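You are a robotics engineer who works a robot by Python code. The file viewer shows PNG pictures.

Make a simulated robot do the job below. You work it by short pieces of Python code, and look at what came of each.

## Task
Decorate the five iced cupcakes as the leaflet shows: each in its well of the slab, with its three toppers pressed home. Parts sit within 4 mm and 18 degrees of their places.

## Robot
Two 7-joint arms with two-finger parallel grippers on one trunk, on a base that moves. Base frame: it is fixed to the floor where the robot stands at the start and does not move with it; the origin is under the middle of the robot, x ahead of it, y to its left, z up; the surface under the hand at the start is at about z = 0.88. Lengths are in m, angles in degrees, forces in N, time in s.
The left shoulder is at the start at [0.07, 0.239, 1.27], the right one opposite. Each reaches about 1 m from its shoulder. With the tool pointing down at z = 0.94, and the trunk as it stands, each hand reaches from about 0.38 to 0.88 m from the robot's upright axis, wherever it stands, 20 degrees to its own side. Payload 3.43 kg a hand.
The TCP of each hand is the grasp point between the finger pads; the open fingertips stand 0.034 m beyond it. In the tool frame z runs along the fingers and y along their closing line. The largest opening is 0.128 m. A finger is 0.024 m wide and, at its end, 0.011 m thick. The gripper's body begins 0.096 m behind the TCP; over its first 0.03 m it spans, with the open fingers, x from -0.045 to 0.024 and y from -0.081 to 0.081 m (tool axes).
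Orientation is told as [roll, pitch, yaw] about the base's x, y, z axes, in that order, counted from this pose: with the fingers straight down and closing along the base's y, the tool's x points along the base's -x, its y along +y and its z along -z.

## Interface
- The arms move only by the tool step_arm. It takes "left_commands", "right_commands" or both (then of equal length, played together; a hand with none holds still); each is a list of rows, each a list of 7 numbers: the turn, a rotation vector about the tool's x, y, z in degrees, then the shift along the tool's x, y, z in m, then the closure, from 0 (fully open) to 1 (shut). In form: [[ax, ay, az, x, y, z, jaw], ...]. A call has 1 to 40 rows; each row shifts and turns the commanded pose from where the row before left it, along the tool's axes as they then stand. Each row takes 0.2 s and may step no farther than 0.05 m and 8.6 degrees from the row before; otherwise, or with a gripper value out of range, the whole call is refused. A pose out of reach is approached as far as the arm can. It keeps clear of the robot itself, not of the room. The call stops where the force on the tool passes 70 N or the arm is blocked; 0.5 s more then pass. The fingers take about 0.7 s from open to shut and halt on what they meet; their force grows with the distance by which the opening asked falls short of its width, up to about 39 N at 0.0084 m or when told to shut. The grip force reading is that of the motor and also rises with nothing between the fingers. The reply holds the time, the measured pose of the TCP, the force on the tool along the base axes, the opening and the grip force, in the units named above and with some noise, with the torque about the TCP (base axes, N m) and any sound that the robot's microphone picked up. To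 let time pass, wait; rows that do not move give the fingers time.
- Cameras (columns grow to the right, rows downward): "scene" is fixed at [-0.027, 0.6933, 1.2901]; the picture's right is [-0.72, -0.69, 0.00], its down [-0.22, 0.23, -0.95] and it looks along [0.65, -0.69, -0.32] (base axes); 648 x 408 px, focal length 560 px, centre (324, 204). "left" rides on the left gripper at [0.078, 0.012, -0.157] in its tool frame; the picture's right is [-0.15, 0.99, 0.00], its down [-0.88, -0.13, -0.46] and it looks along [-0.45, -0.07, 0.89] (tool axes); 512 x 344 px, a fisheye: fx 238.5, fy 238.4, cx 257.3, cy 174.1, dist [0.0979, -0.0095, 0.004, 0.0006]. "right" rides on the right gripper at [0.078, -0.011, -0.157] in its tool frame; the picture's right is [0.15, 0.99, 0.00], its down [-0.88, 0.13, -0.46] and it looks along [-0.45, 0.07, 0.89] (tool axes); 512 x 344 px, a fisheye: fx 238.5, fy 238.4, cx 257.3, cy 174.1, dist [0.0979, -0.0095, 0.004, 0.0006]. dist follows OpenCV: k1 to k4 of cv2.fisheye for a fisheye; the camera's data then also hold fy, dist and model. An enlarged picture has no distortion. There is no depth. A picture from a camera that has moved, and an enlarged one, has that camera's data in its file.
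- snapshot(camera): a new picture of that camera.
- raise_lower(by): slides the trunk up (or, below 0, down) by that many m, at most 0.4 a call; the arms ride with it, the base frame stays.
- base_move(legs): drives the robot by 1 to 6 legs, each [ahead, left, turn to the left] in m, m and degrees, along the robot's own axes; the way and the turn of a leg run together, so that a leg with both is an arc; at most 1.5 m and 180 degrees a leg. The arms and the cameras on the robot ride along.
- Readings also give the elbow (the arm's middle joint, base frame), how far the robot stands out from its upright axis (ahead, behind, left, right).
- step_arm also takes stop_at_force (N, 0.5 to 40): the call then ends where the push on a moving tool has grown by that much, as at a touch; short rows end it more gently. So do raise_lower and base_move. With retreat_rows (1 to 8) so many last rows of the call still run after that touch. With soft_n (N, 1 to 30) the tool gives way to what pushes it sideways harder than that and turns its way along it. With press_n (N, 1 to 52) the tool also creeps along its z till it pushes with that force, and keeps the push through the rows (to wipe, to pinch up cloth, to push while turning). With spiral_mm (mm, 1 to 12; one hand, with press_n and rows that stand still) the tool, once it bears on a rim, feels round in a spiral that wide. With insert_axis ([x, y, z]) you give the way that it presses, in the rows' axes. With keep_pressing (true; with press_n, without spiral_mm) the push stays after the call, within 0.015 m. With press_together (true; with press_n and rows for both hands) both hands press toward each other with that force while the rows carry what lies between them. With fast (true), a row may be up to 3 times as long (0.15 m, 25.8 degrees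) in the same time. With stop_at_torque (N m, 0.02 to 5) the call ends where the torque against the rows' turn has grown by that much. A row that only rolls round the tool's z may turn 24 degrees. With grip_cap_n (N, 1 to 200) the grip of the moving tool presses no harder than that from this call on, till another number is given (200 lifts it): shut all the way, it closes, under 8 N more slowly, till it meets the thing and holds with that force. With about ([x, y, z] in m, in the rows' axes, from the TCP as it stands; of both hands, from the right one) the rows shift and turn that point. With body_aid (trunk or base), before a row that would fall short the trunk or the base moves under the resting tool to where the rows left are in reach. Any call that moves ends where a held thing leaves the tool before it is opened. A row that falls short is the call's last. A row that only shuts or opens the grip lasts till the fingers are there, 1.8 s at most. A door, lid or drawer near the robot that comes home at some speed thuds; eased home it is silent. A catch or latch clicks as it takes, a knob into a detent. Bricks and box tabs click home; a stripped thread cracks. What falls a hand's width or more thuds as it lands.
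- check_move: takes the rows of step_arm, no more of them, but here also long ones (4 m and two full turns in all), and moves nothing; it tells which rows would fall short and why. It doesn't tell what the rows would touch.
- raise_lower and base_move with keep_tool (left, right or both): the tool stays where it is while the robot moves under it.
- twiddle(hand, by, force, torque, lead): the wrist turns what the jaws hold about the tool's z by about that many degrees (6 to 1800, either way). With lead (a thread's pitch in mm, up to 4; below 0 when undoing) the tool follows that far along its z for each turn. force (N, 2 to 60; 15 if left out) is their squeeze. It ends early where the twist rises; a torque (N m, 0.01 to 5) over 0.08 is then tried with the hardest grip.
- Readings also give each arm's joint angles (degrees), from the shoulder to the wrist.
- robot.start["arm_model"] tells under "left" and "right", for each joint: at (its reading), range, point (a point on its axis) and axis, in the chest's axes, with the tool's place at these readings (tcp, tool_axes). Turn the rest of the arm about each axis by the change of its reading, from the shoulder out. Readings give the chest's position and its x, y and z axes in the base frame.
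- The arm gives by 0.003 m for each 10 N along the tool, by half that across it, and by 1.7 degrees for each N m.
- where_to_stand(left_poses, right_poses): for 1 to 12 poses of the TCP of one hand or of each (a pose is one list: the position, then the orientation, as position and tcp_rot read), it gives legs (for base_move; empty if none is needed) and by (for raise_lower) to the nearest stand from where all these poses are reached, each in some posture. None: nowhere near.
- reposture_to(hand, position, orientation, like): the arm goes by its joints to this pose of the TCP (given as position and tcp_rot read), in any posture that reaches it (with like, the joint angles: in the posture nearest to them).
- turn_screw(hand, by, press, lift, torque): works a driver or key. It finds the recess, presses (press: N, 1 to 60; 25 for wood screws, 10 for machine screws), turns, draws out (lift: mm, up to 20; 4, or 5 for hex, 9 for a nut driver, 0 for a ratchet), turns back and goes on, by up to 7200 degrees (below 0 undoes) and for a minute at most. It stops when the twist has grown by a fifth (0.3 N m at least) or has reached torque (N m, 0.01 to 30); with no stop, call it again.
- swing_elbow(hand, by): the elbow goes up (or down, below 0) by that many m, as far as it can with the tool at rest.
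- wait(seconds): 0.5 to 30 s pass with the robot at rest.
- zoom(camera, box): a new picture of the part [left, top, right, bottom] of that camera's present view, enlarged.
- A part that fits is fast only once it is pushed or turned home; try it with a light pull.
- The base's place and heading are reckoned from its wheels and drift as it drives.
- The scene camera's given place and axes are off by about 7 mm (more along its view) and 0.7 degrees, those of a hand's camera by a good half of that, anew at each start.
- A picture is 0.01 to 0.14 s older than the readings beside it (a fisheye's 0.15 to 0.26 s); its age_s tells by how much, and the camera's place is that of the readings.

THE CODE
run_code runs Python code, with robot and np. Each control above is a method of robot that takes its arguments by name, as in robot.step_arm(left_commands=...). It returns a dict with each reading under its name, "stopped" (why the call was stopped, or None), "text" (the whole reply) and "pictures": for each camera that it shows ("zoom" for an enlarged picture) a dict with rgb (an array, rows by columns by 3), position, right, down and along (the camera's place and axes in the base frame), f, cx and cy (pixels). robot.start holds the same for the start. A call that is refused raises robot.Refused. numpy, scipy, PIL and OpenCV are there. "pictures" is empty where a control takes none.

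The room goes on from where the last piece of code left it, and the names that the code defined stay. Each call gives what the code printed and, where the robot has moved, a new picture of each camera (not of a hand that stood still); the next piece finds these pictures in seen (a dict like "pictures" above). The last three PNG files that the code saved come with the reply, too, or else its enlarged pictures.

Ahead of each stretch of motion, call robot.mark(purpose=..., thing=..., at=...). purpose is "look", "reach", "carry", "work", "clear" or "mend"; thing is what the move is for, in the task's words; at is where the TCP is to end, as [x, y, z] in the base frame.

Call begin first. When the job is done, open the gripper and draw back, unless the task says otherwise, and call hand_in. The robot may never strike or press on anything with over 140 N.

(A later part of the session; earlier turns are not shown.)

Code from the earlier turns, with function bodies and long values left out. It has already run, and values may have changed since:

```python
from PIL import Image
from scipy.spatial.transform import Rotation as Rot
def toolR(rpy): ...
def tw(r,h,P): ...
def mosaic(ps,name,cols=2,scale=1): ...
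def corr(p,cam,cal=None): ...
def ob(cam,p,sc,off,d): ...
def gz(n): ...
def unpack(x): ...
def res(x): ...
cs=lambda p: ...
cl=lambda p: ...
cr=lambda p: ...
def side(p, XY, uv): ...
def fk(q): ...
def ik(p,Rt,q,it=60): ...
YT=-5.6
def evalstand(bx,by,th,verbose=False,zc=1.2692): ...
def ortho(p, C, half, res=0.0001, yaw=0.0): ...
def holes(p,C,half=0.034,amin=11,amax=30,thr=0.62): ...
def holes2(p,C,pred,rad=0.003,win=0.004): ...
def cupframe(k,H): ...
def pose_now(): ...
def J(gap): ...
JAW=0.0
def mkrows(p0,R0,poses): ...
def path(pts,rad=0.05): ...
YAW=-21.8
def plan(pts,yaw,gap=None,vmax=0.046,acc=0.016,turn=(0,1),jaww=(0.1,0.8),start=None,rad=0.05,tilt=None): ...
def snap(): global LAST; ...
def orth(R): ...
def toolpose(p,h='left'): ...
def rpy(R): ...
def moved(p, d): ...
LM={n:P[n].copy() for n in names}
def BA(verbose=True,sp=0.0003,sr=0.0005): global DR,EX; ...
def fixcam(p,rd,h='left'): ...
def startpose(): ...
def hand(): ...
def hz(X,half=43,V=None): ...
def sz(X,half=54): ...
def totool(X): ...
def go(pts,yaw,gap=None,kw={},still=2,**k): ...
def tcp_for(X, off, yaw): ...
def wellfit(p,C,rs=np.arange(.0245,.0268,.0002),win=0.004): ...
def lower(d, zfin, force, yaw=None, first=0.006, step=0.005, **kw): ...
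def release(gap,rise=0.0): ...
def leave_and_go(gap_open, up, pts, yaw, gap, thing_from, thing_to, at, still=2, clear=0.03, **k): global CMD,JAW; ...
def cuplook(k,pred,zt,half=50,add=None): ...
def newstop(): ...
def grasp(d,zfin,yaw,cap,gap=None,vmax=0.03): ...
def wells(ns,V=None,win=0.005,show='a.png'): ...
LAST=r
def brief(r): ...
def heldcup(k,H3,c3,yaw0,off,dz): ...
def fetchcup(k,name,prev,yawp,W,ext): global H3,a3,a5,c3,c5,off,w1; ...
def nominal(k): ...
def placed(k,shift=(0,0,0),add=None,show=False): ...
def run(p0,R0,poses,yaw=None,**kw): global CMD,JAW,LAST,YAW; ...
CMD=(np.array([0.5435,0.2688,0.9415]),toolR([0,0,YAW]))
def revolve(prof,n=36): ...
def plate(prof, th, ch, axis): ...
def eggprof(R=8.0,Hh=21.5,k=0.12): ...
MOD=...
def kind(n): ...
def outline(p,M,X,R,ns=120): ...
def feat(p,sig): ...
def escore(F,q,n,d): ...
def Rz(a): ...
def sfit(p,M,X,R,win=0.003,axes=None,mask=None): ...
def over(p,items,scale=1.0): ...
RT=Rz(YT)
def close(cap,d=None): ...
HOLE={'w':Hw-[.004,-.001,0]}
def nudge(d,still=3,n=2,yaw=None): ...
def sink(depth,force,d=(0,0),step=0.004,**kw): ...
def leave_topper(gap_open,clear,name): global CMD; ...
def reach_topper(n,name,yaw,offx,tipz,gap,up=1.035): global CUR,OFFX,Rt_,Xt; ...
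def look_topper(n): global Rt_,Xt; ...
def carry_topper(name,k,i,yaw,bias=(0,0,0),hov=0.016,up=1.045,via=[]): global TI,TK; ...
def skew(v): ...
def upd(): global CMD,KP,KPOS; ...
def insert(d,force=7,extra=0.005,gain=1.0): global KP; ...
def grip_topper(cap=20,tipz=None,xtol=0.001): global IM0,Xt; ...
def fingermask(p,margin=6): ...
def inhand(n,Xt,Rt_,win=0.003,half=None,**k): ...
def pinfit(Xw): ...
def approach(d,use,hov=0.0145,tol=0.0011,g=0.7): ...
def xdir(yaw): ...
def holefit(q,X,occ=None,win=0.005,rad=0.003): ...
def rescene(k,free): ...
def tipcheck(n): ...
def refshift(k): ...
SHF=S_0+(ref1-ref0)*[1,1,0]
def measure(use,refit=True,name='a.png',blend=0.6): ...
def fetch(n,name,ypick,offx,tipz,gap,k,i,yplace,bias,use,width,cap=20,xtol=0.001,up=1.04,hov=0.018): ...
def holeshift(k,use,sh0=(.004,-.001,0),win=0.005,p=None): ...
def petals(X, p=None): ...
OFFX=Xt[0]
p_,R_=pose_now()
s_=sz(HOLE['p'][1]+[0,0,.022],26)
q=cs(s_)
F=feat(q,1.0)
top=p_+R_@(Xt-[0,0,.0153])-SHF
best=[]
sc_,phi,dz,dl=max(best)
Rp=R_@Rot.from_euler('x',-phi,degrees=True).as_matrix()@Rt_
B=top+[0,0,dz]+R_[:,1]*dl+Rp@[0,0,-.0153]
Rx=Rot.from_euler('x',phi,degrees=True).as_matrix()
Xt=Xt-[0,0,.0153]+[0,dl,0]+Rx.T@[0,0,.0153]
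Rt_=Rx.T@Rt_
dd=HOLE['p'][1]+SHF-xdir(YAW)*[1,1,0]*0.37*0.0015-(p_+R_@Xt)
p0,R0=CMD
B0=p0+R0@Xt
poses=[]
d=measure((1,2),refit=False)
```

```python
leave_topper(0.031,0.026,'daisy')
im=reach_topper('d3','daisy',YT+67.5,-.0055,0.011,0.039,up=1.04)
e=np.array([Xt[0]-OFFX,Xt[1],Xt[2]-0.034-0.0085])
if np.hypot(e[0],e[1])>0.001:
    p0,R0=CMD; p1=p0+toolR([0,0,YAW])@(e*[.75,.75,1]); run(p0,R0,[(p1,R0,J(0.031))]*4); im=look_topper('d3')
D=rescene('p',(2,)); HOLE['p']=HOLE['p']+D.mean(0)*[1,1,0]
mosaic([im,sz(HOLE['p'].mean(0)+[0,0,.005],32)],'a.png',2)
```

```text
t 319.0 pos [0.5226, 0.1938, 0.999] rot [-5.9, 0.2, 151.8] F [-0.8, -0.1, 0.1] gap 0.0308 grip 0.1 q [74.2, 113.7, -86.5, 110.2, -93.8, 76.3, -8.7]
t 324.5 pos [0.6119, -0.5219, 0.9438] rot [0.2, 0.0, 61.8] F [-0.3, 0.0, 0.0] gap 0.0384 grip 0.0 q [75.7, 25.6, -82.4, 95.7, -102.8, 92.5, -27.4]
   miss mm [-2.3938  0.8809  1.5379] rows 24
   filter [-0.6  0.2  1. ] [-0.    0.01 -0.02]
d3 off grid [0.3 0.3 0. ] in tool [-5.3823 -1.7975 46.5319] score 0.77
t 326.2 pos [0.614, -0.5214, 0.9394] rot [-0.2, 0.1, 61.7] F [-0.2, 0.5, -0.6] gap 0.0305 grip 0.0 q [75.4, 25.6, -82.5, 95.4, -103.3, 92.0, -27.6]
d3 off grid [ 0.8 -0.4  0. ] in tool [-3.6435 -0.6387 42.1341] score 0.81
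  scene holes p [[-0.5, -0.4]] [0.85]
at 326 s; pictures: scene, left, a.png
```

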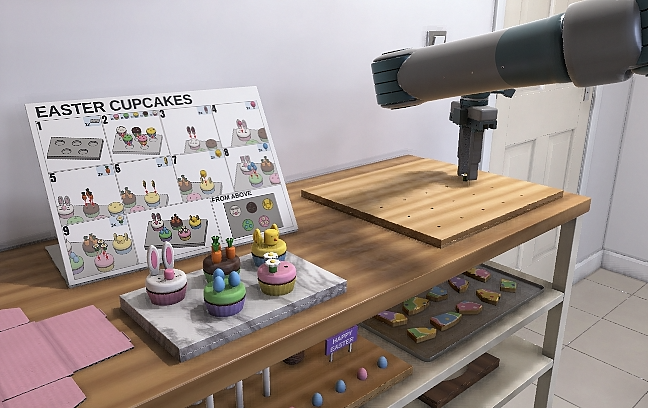

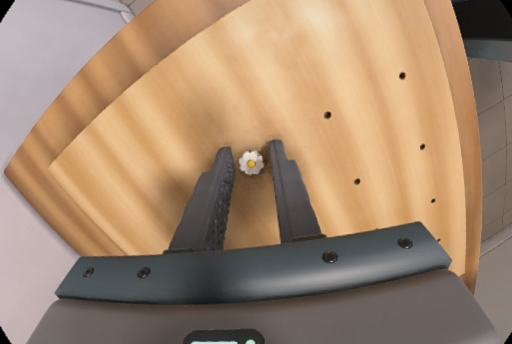

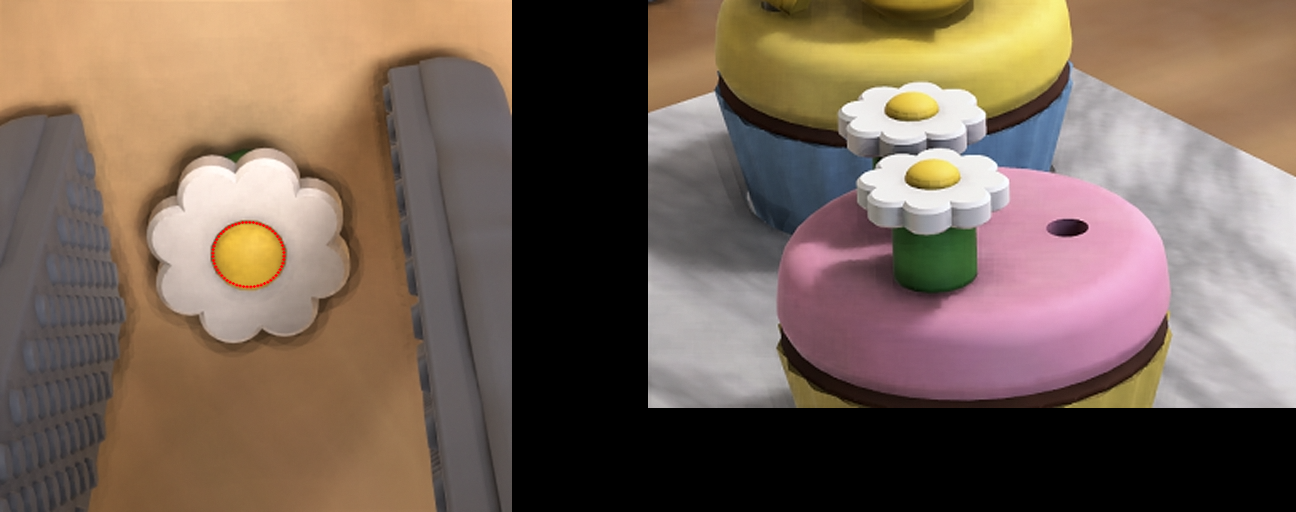

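```python
e=np.array([.0016,-.0005,0]); close(22,toolR([0,0,YAW])@e); Xt=Xt-e; Xt[1]=0
Xt,sc_,pp,IM0=inhand(CUR,Xt,Rt_); print('in hand',Xt*1000,round(sc_,2)); Image.fromarray(IM0).save('c.png')
assert 0.017<LAST['left_finger_gap']<0.023 and -.0075<Xt[0]<-.0038
carry_topper('daisy','p',2,YT+62,bias=.0005*xdir(YT+62),hov=0.019)
d=measure((2,))
```

```text
t 327.7 pos [0.6134, -0.523, 0.9398] rot [0.0, -0.3, 61.8] F [-0.7, 0.1, -0.3] gap 0.0195 grip 23.6 q [75.5, 25.3, -82.6, 95.2, -103.2, 92.3, -27.6]
   filter [-0.3  0.4  0.2] [ 0.01 -0.01 -0.01]
in hand [-4.8435  0.1    42.1341] 0.88
t 333.7 pos [0.5234, 0.164, 0.9929] rot [0.0, -0.1, 56.3] F [0.5, 0.7, 0.1] gap 0.0195 grip 23.2 q [75.8, 111.7, -87.7, 109.5, -88.8, 77.8, -104.0]
   miss mm [ 0.2231 -0.7328 -1.2341] rows 25
   filter [ 0.1 -0.1 -0.5] [-0.01 -0.01 -0.01]
in hand [-4.8435  0.1    42.1341] 0.89 change -0.0
  holes [[2.1, -3.2]] score,visible [(0.72, 0.72)]
d [ -0.3943  -0.8074 -17.7744]
  scene: pin off by lateral 0.8 up 0.4 (score 0.46); hole off -0.0 (1.07); lateral d: scene 0.1 hand 0.9
  corrected d [ -0.0728  -0.4269 -18.1744] scene-hand -0.6
at 334 s; pictures: scene, left, c.png, a.png
```

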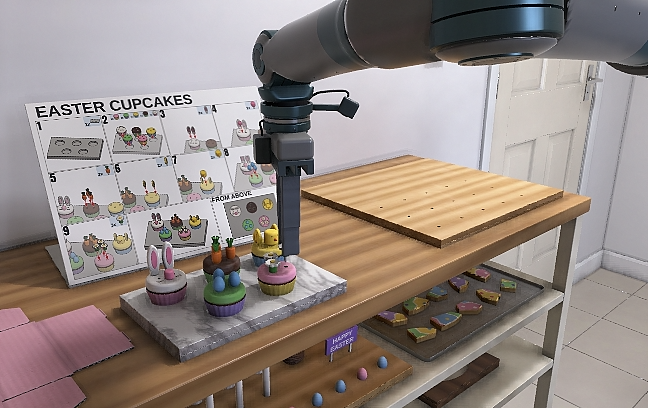

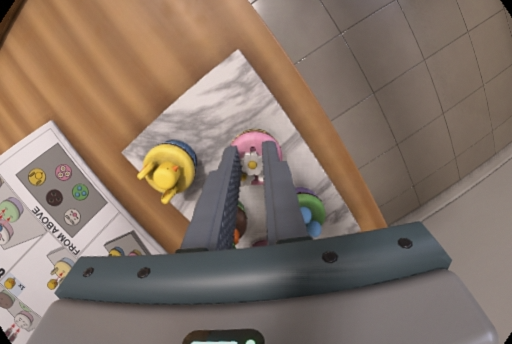

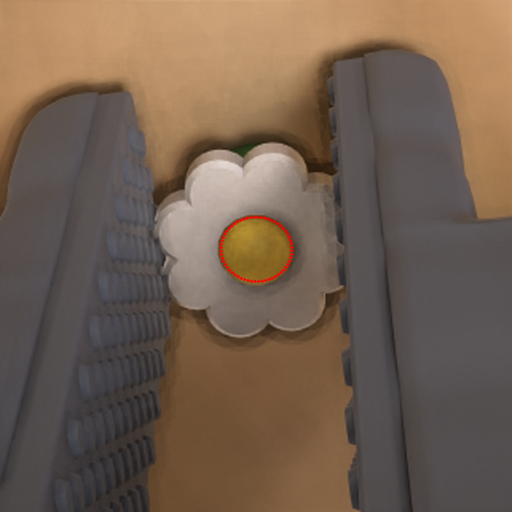

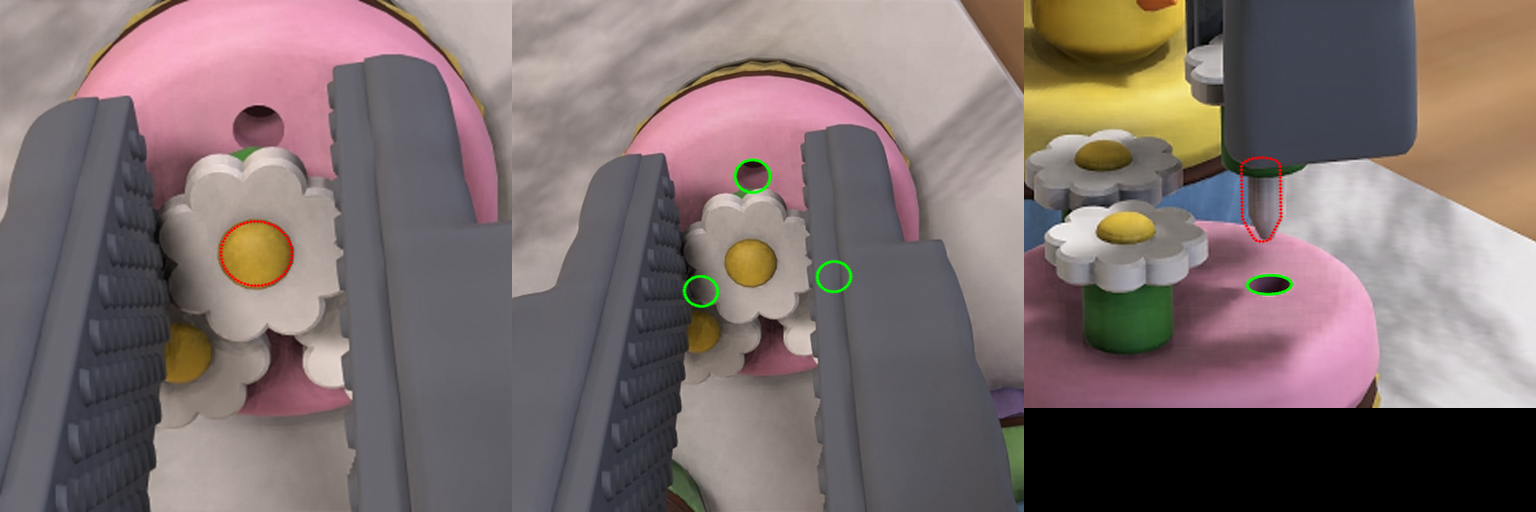

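```python
r=insert(d+[0,.0002,0],gain=1.0,extra=0.0055)
```

```text
t 335.9 pos [0.5246, 0.1643, 0.9751] rot [0.0, -0.1, 56.3] F [-0.8, 0.3, -0.3] gap 0.0195 grip 23.6 q [74.7, 111.0, -89.9, 109.1, -89.5, 74.7, -103.8]
   >> heard: snap
   >> stopped in row 7 (left hand): the force on the tool changed by as much as was asked; the commanded pose now lies on the row's line, as far along as the tool got
sank 17.8 expected 18.2
at 336 s; pictures: scene, left, a.png
```

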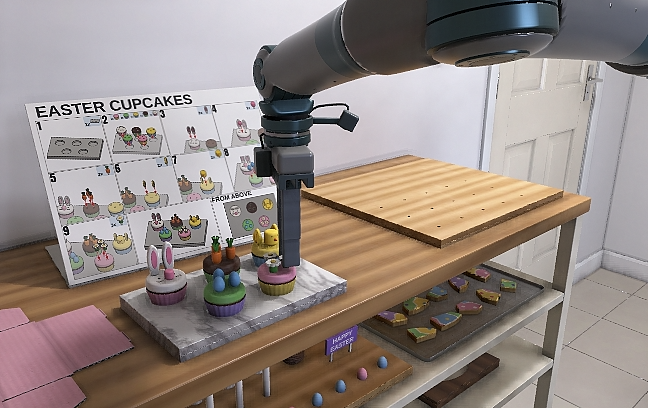

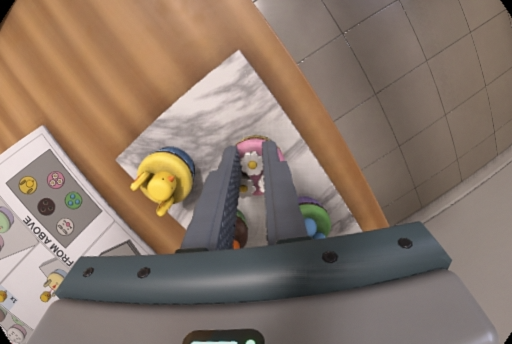

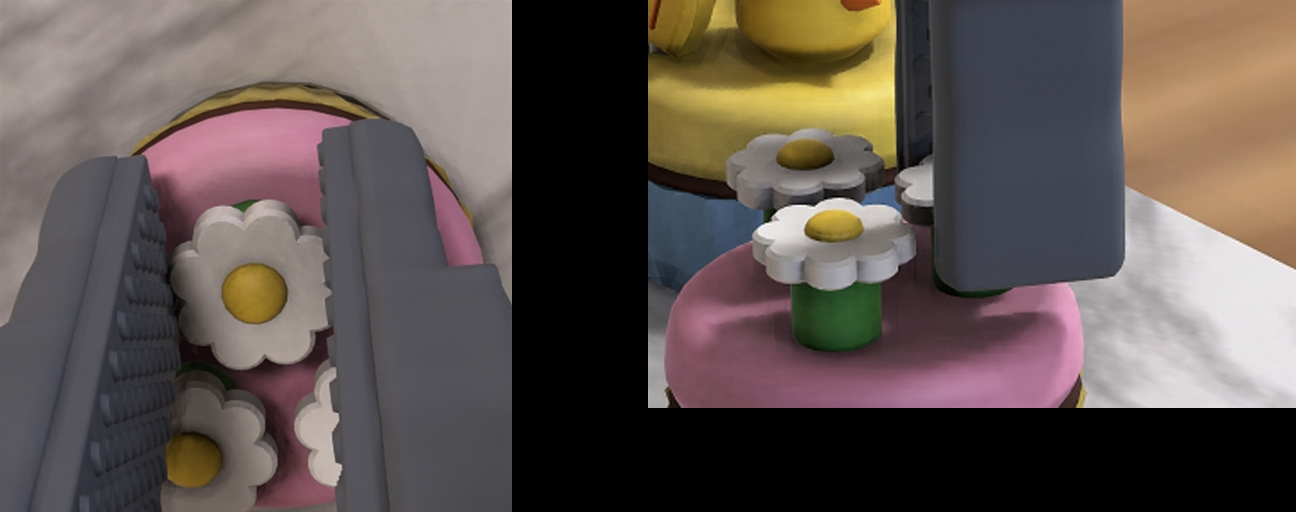

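```python
leave_topper(0.029,0.028,'daisy')
p0=CMD[0]; end=np.array([0.53,0.20,1.16])
robot.mark(purpose='clear',thing='daisy',at=[float(x) for x in end])
r=go([np.r_[p0[:2],1.07],end],YAW,0.128,jaww=(0.25,0.9),still=3)
V=hand(); Cs=np.mean([LM[f'S{i}'] for i in (1,2,3,4)],0)
p=hz(np.r_[Cs[:2],.933]+[.002,-.001,0],82,V)
im,_=ortho(cl(p),np.r_[Cs[:2],.935]+[.002,-.001,0],0.145,0.00025,YT)
Image.fromarray(im[200:960]).save('a.png')
s1=sz(np.r_[Cs[:2],.935],92); Image.fromarray(s1['rgb']).resize((1296,816),Image.LANCZOS).save('b.png')
mosaic([sz(HOLE[k].mean(0)+[0,0,.003],36) for k in 'wbygp'],'c.png',3,0.8)
```

```text
t 337.3 pos [0.5237, 0.1655, 1.0] rot [0.0, -0.1, 56.3] F [0.3, -0.6, -0.1] gap 0.0294 grip 0.0 q [74.7, 112.0, -85.9, 109.8, -88.2, 78.4, -104.0]
t 339.1 pos [0.5311, 0.2018, 1.1592] rot [-0.1, -0.1, 56.2] F [0.3, 0.2, -0.3] gap 0.1276 grip 0.1 q [71.4, 112.3, -60.1, 100.3, -80.8, 100.7, -111.2]
   miss mm [ 1.1  1.8 -0.8] rows 9
   filter [ 0.3  0.4 -0.5] [-0.01 -0.01 -0.01]
at 339 s; pictures: scene, left, a.png, b.png, c.png
```

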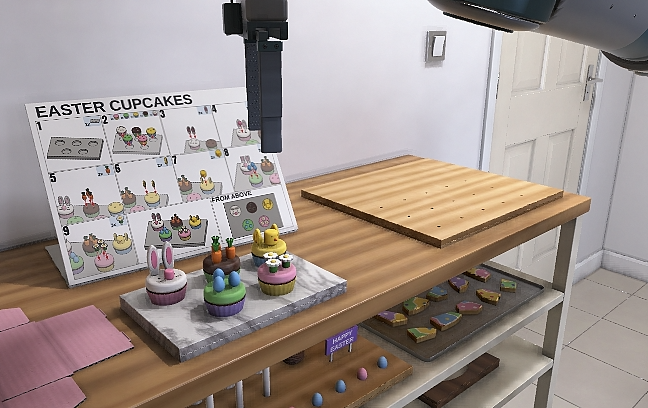

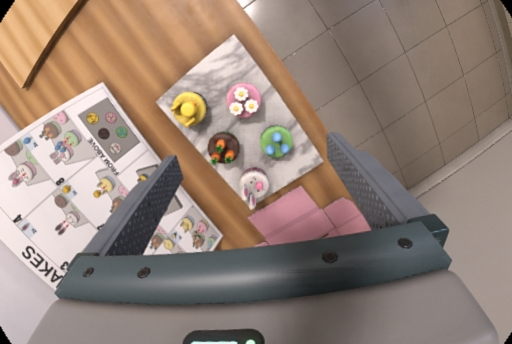

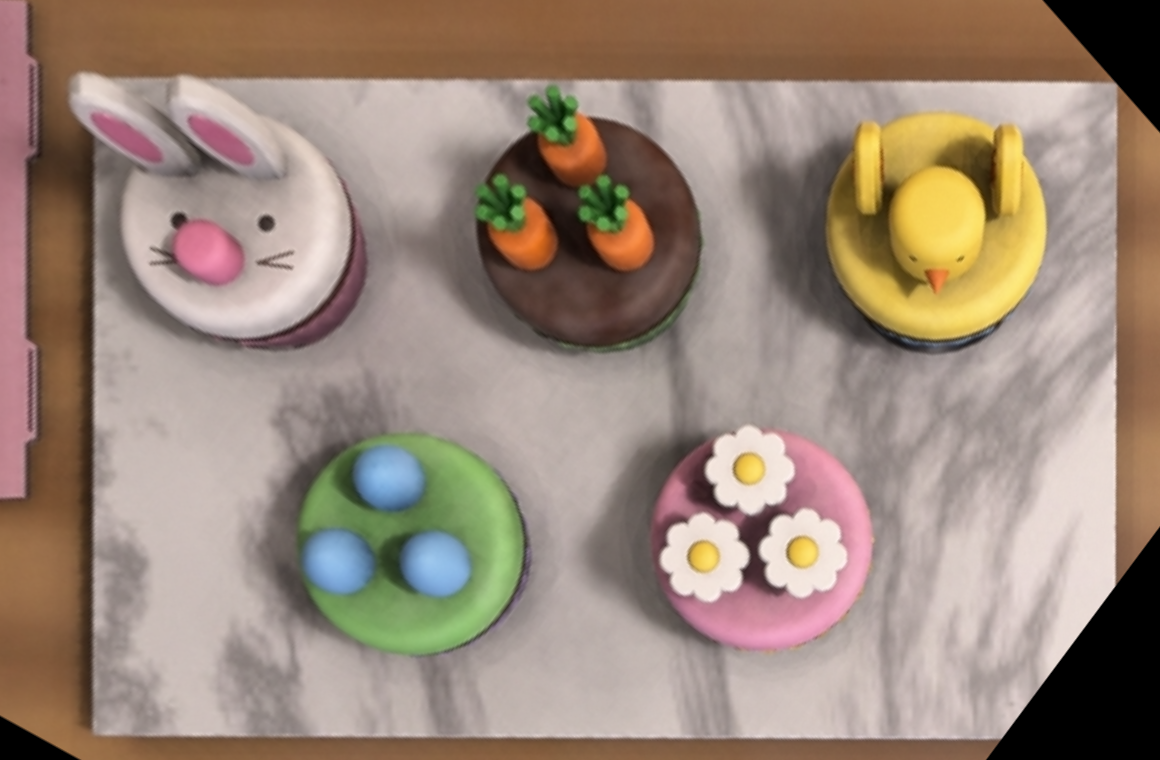

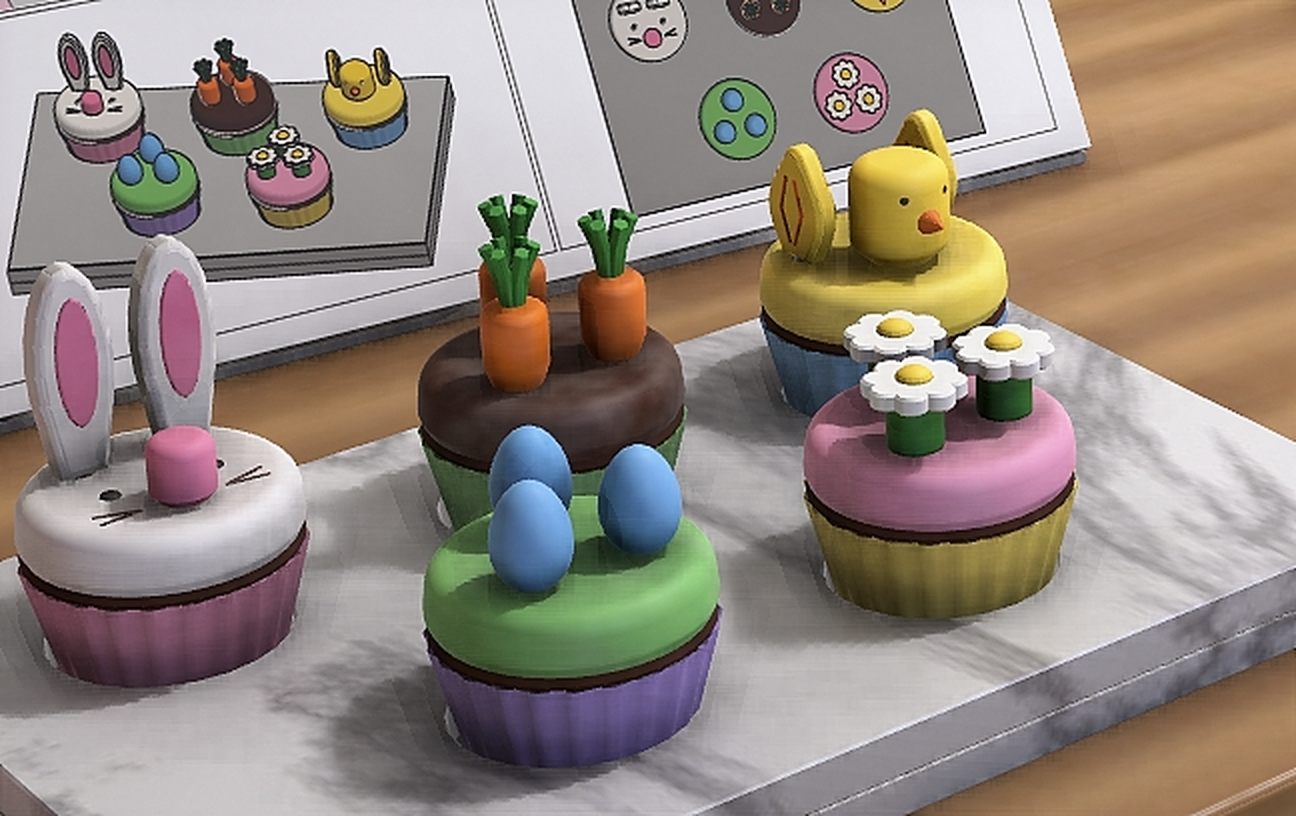

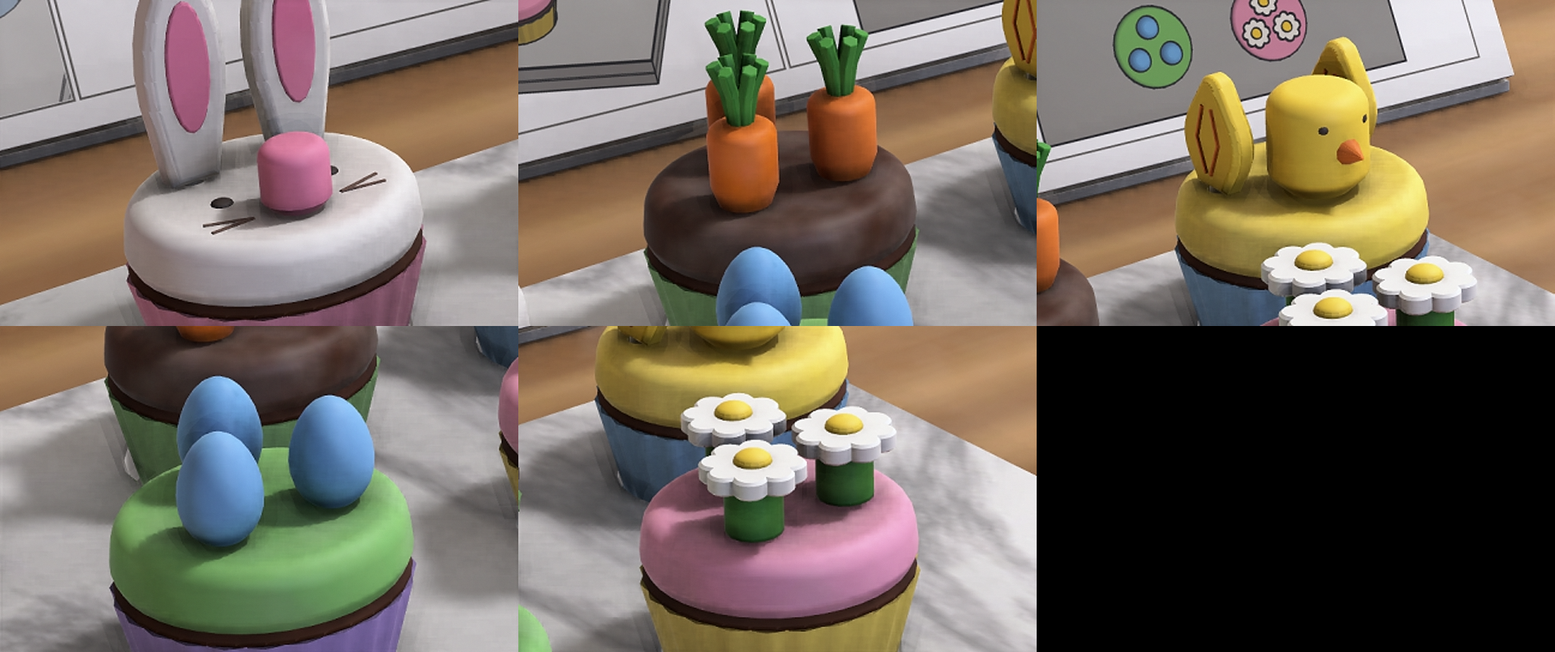

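```python
V=hand()
# register this view on the slab's corners through the wells' layout: use the outline of the slab
cs_=np.array([LM[f'S{i}'] for i in (1,2,3,4)]); Cs=cs_.mean(0)
SL=np.array([[a*.0895,b*.1395,0] for a in(-1,1) for b in(-1,1)])
p=hz(Cs,95,V); Xs,sc_=sfit(cl(p),SL,Cs+[.002,-.001,0],RT,win=0.004); sh=Xs-Cs; print('view shift',sh*1000,sc_)
ims=[]
for k,kinds in dict(w=['ear','nose','ear'],b='ccc',y=['w','chick','w'],g='eee',p='ddd').items():
    pp=hz(np.mean(nominal(k),0)+sh+[0,0,.012],30,V); items=[]
    for kd,X in zip(kinds,nominal(k)):
        X2,sc_=sfit(cl(pp),MOD[kd],X+sh,RT,win=0.0035); items.append((MOD[kd],X2,RT))
        print(k,kd,'off mm',np.round((X2-X-sh)[:2]*1000,1),round(float(sc_),2),('petals %d'%petals(X2,pp)) if kd=='d' else '')
    ims.append(over(cl(pp),items,0.7))
mosaic(ims,'a.png',5)
```

```text
view shift [3.  0.3 0. ] 0.6774115
w ear off mm [ 2.1 -2.3] 0.45 
w nose off mm [ 2.  -1.2] 0.59 
w ear off mm [ 1.6 -2.1] 0.37 
b c off mm [-0.7 -1.7] 0.64 
b c off mm [-0.7 -1.5] 0.64 
b c off mm [-0.8 -1.5] 0.64 
y w off mm [ 1.3 -1.3] 0.63 
y chick off mm [ 1.1 -0.7] 0.56 
y w off mm [ 1.  -0.5] 0.58 
g e off mm [-0.3 -1.9] 0.76 
g e off mm [ 0.1 -1.5] 0.76 
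g e off mm [-0.5 -1.3] 0.75 
p d off mm [ 0.5 -0.5] 0.87 petals 2
p d off mm [-0.1 -1.4] 0.87 petals 5
p d off mm [ 1.  -1.5] 0.86 petals -6
at 339 s; pictures: a.png
```

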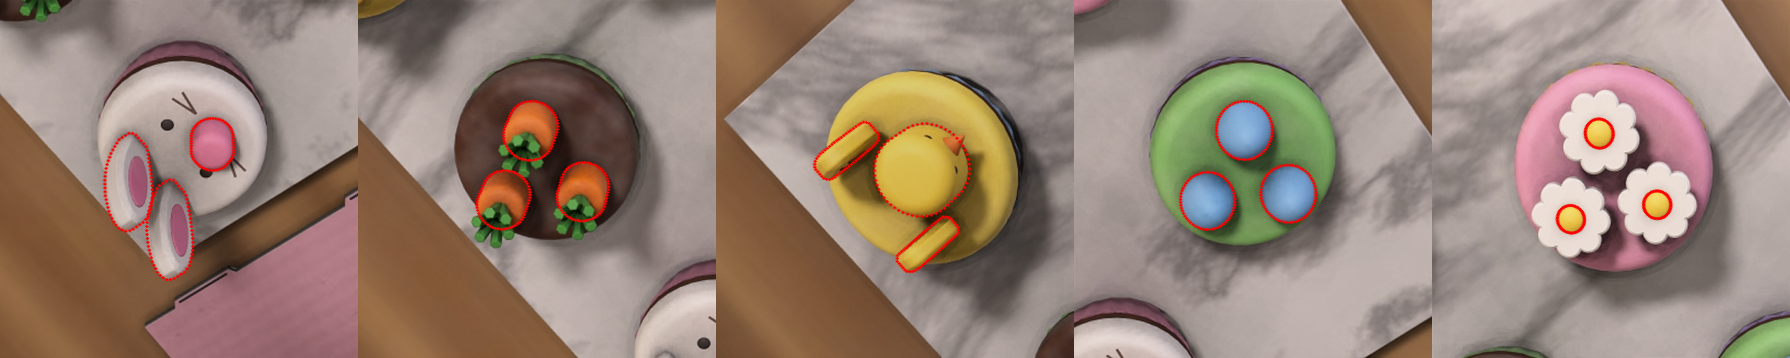

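Request:
hand_in()

```text
Handed in.
```

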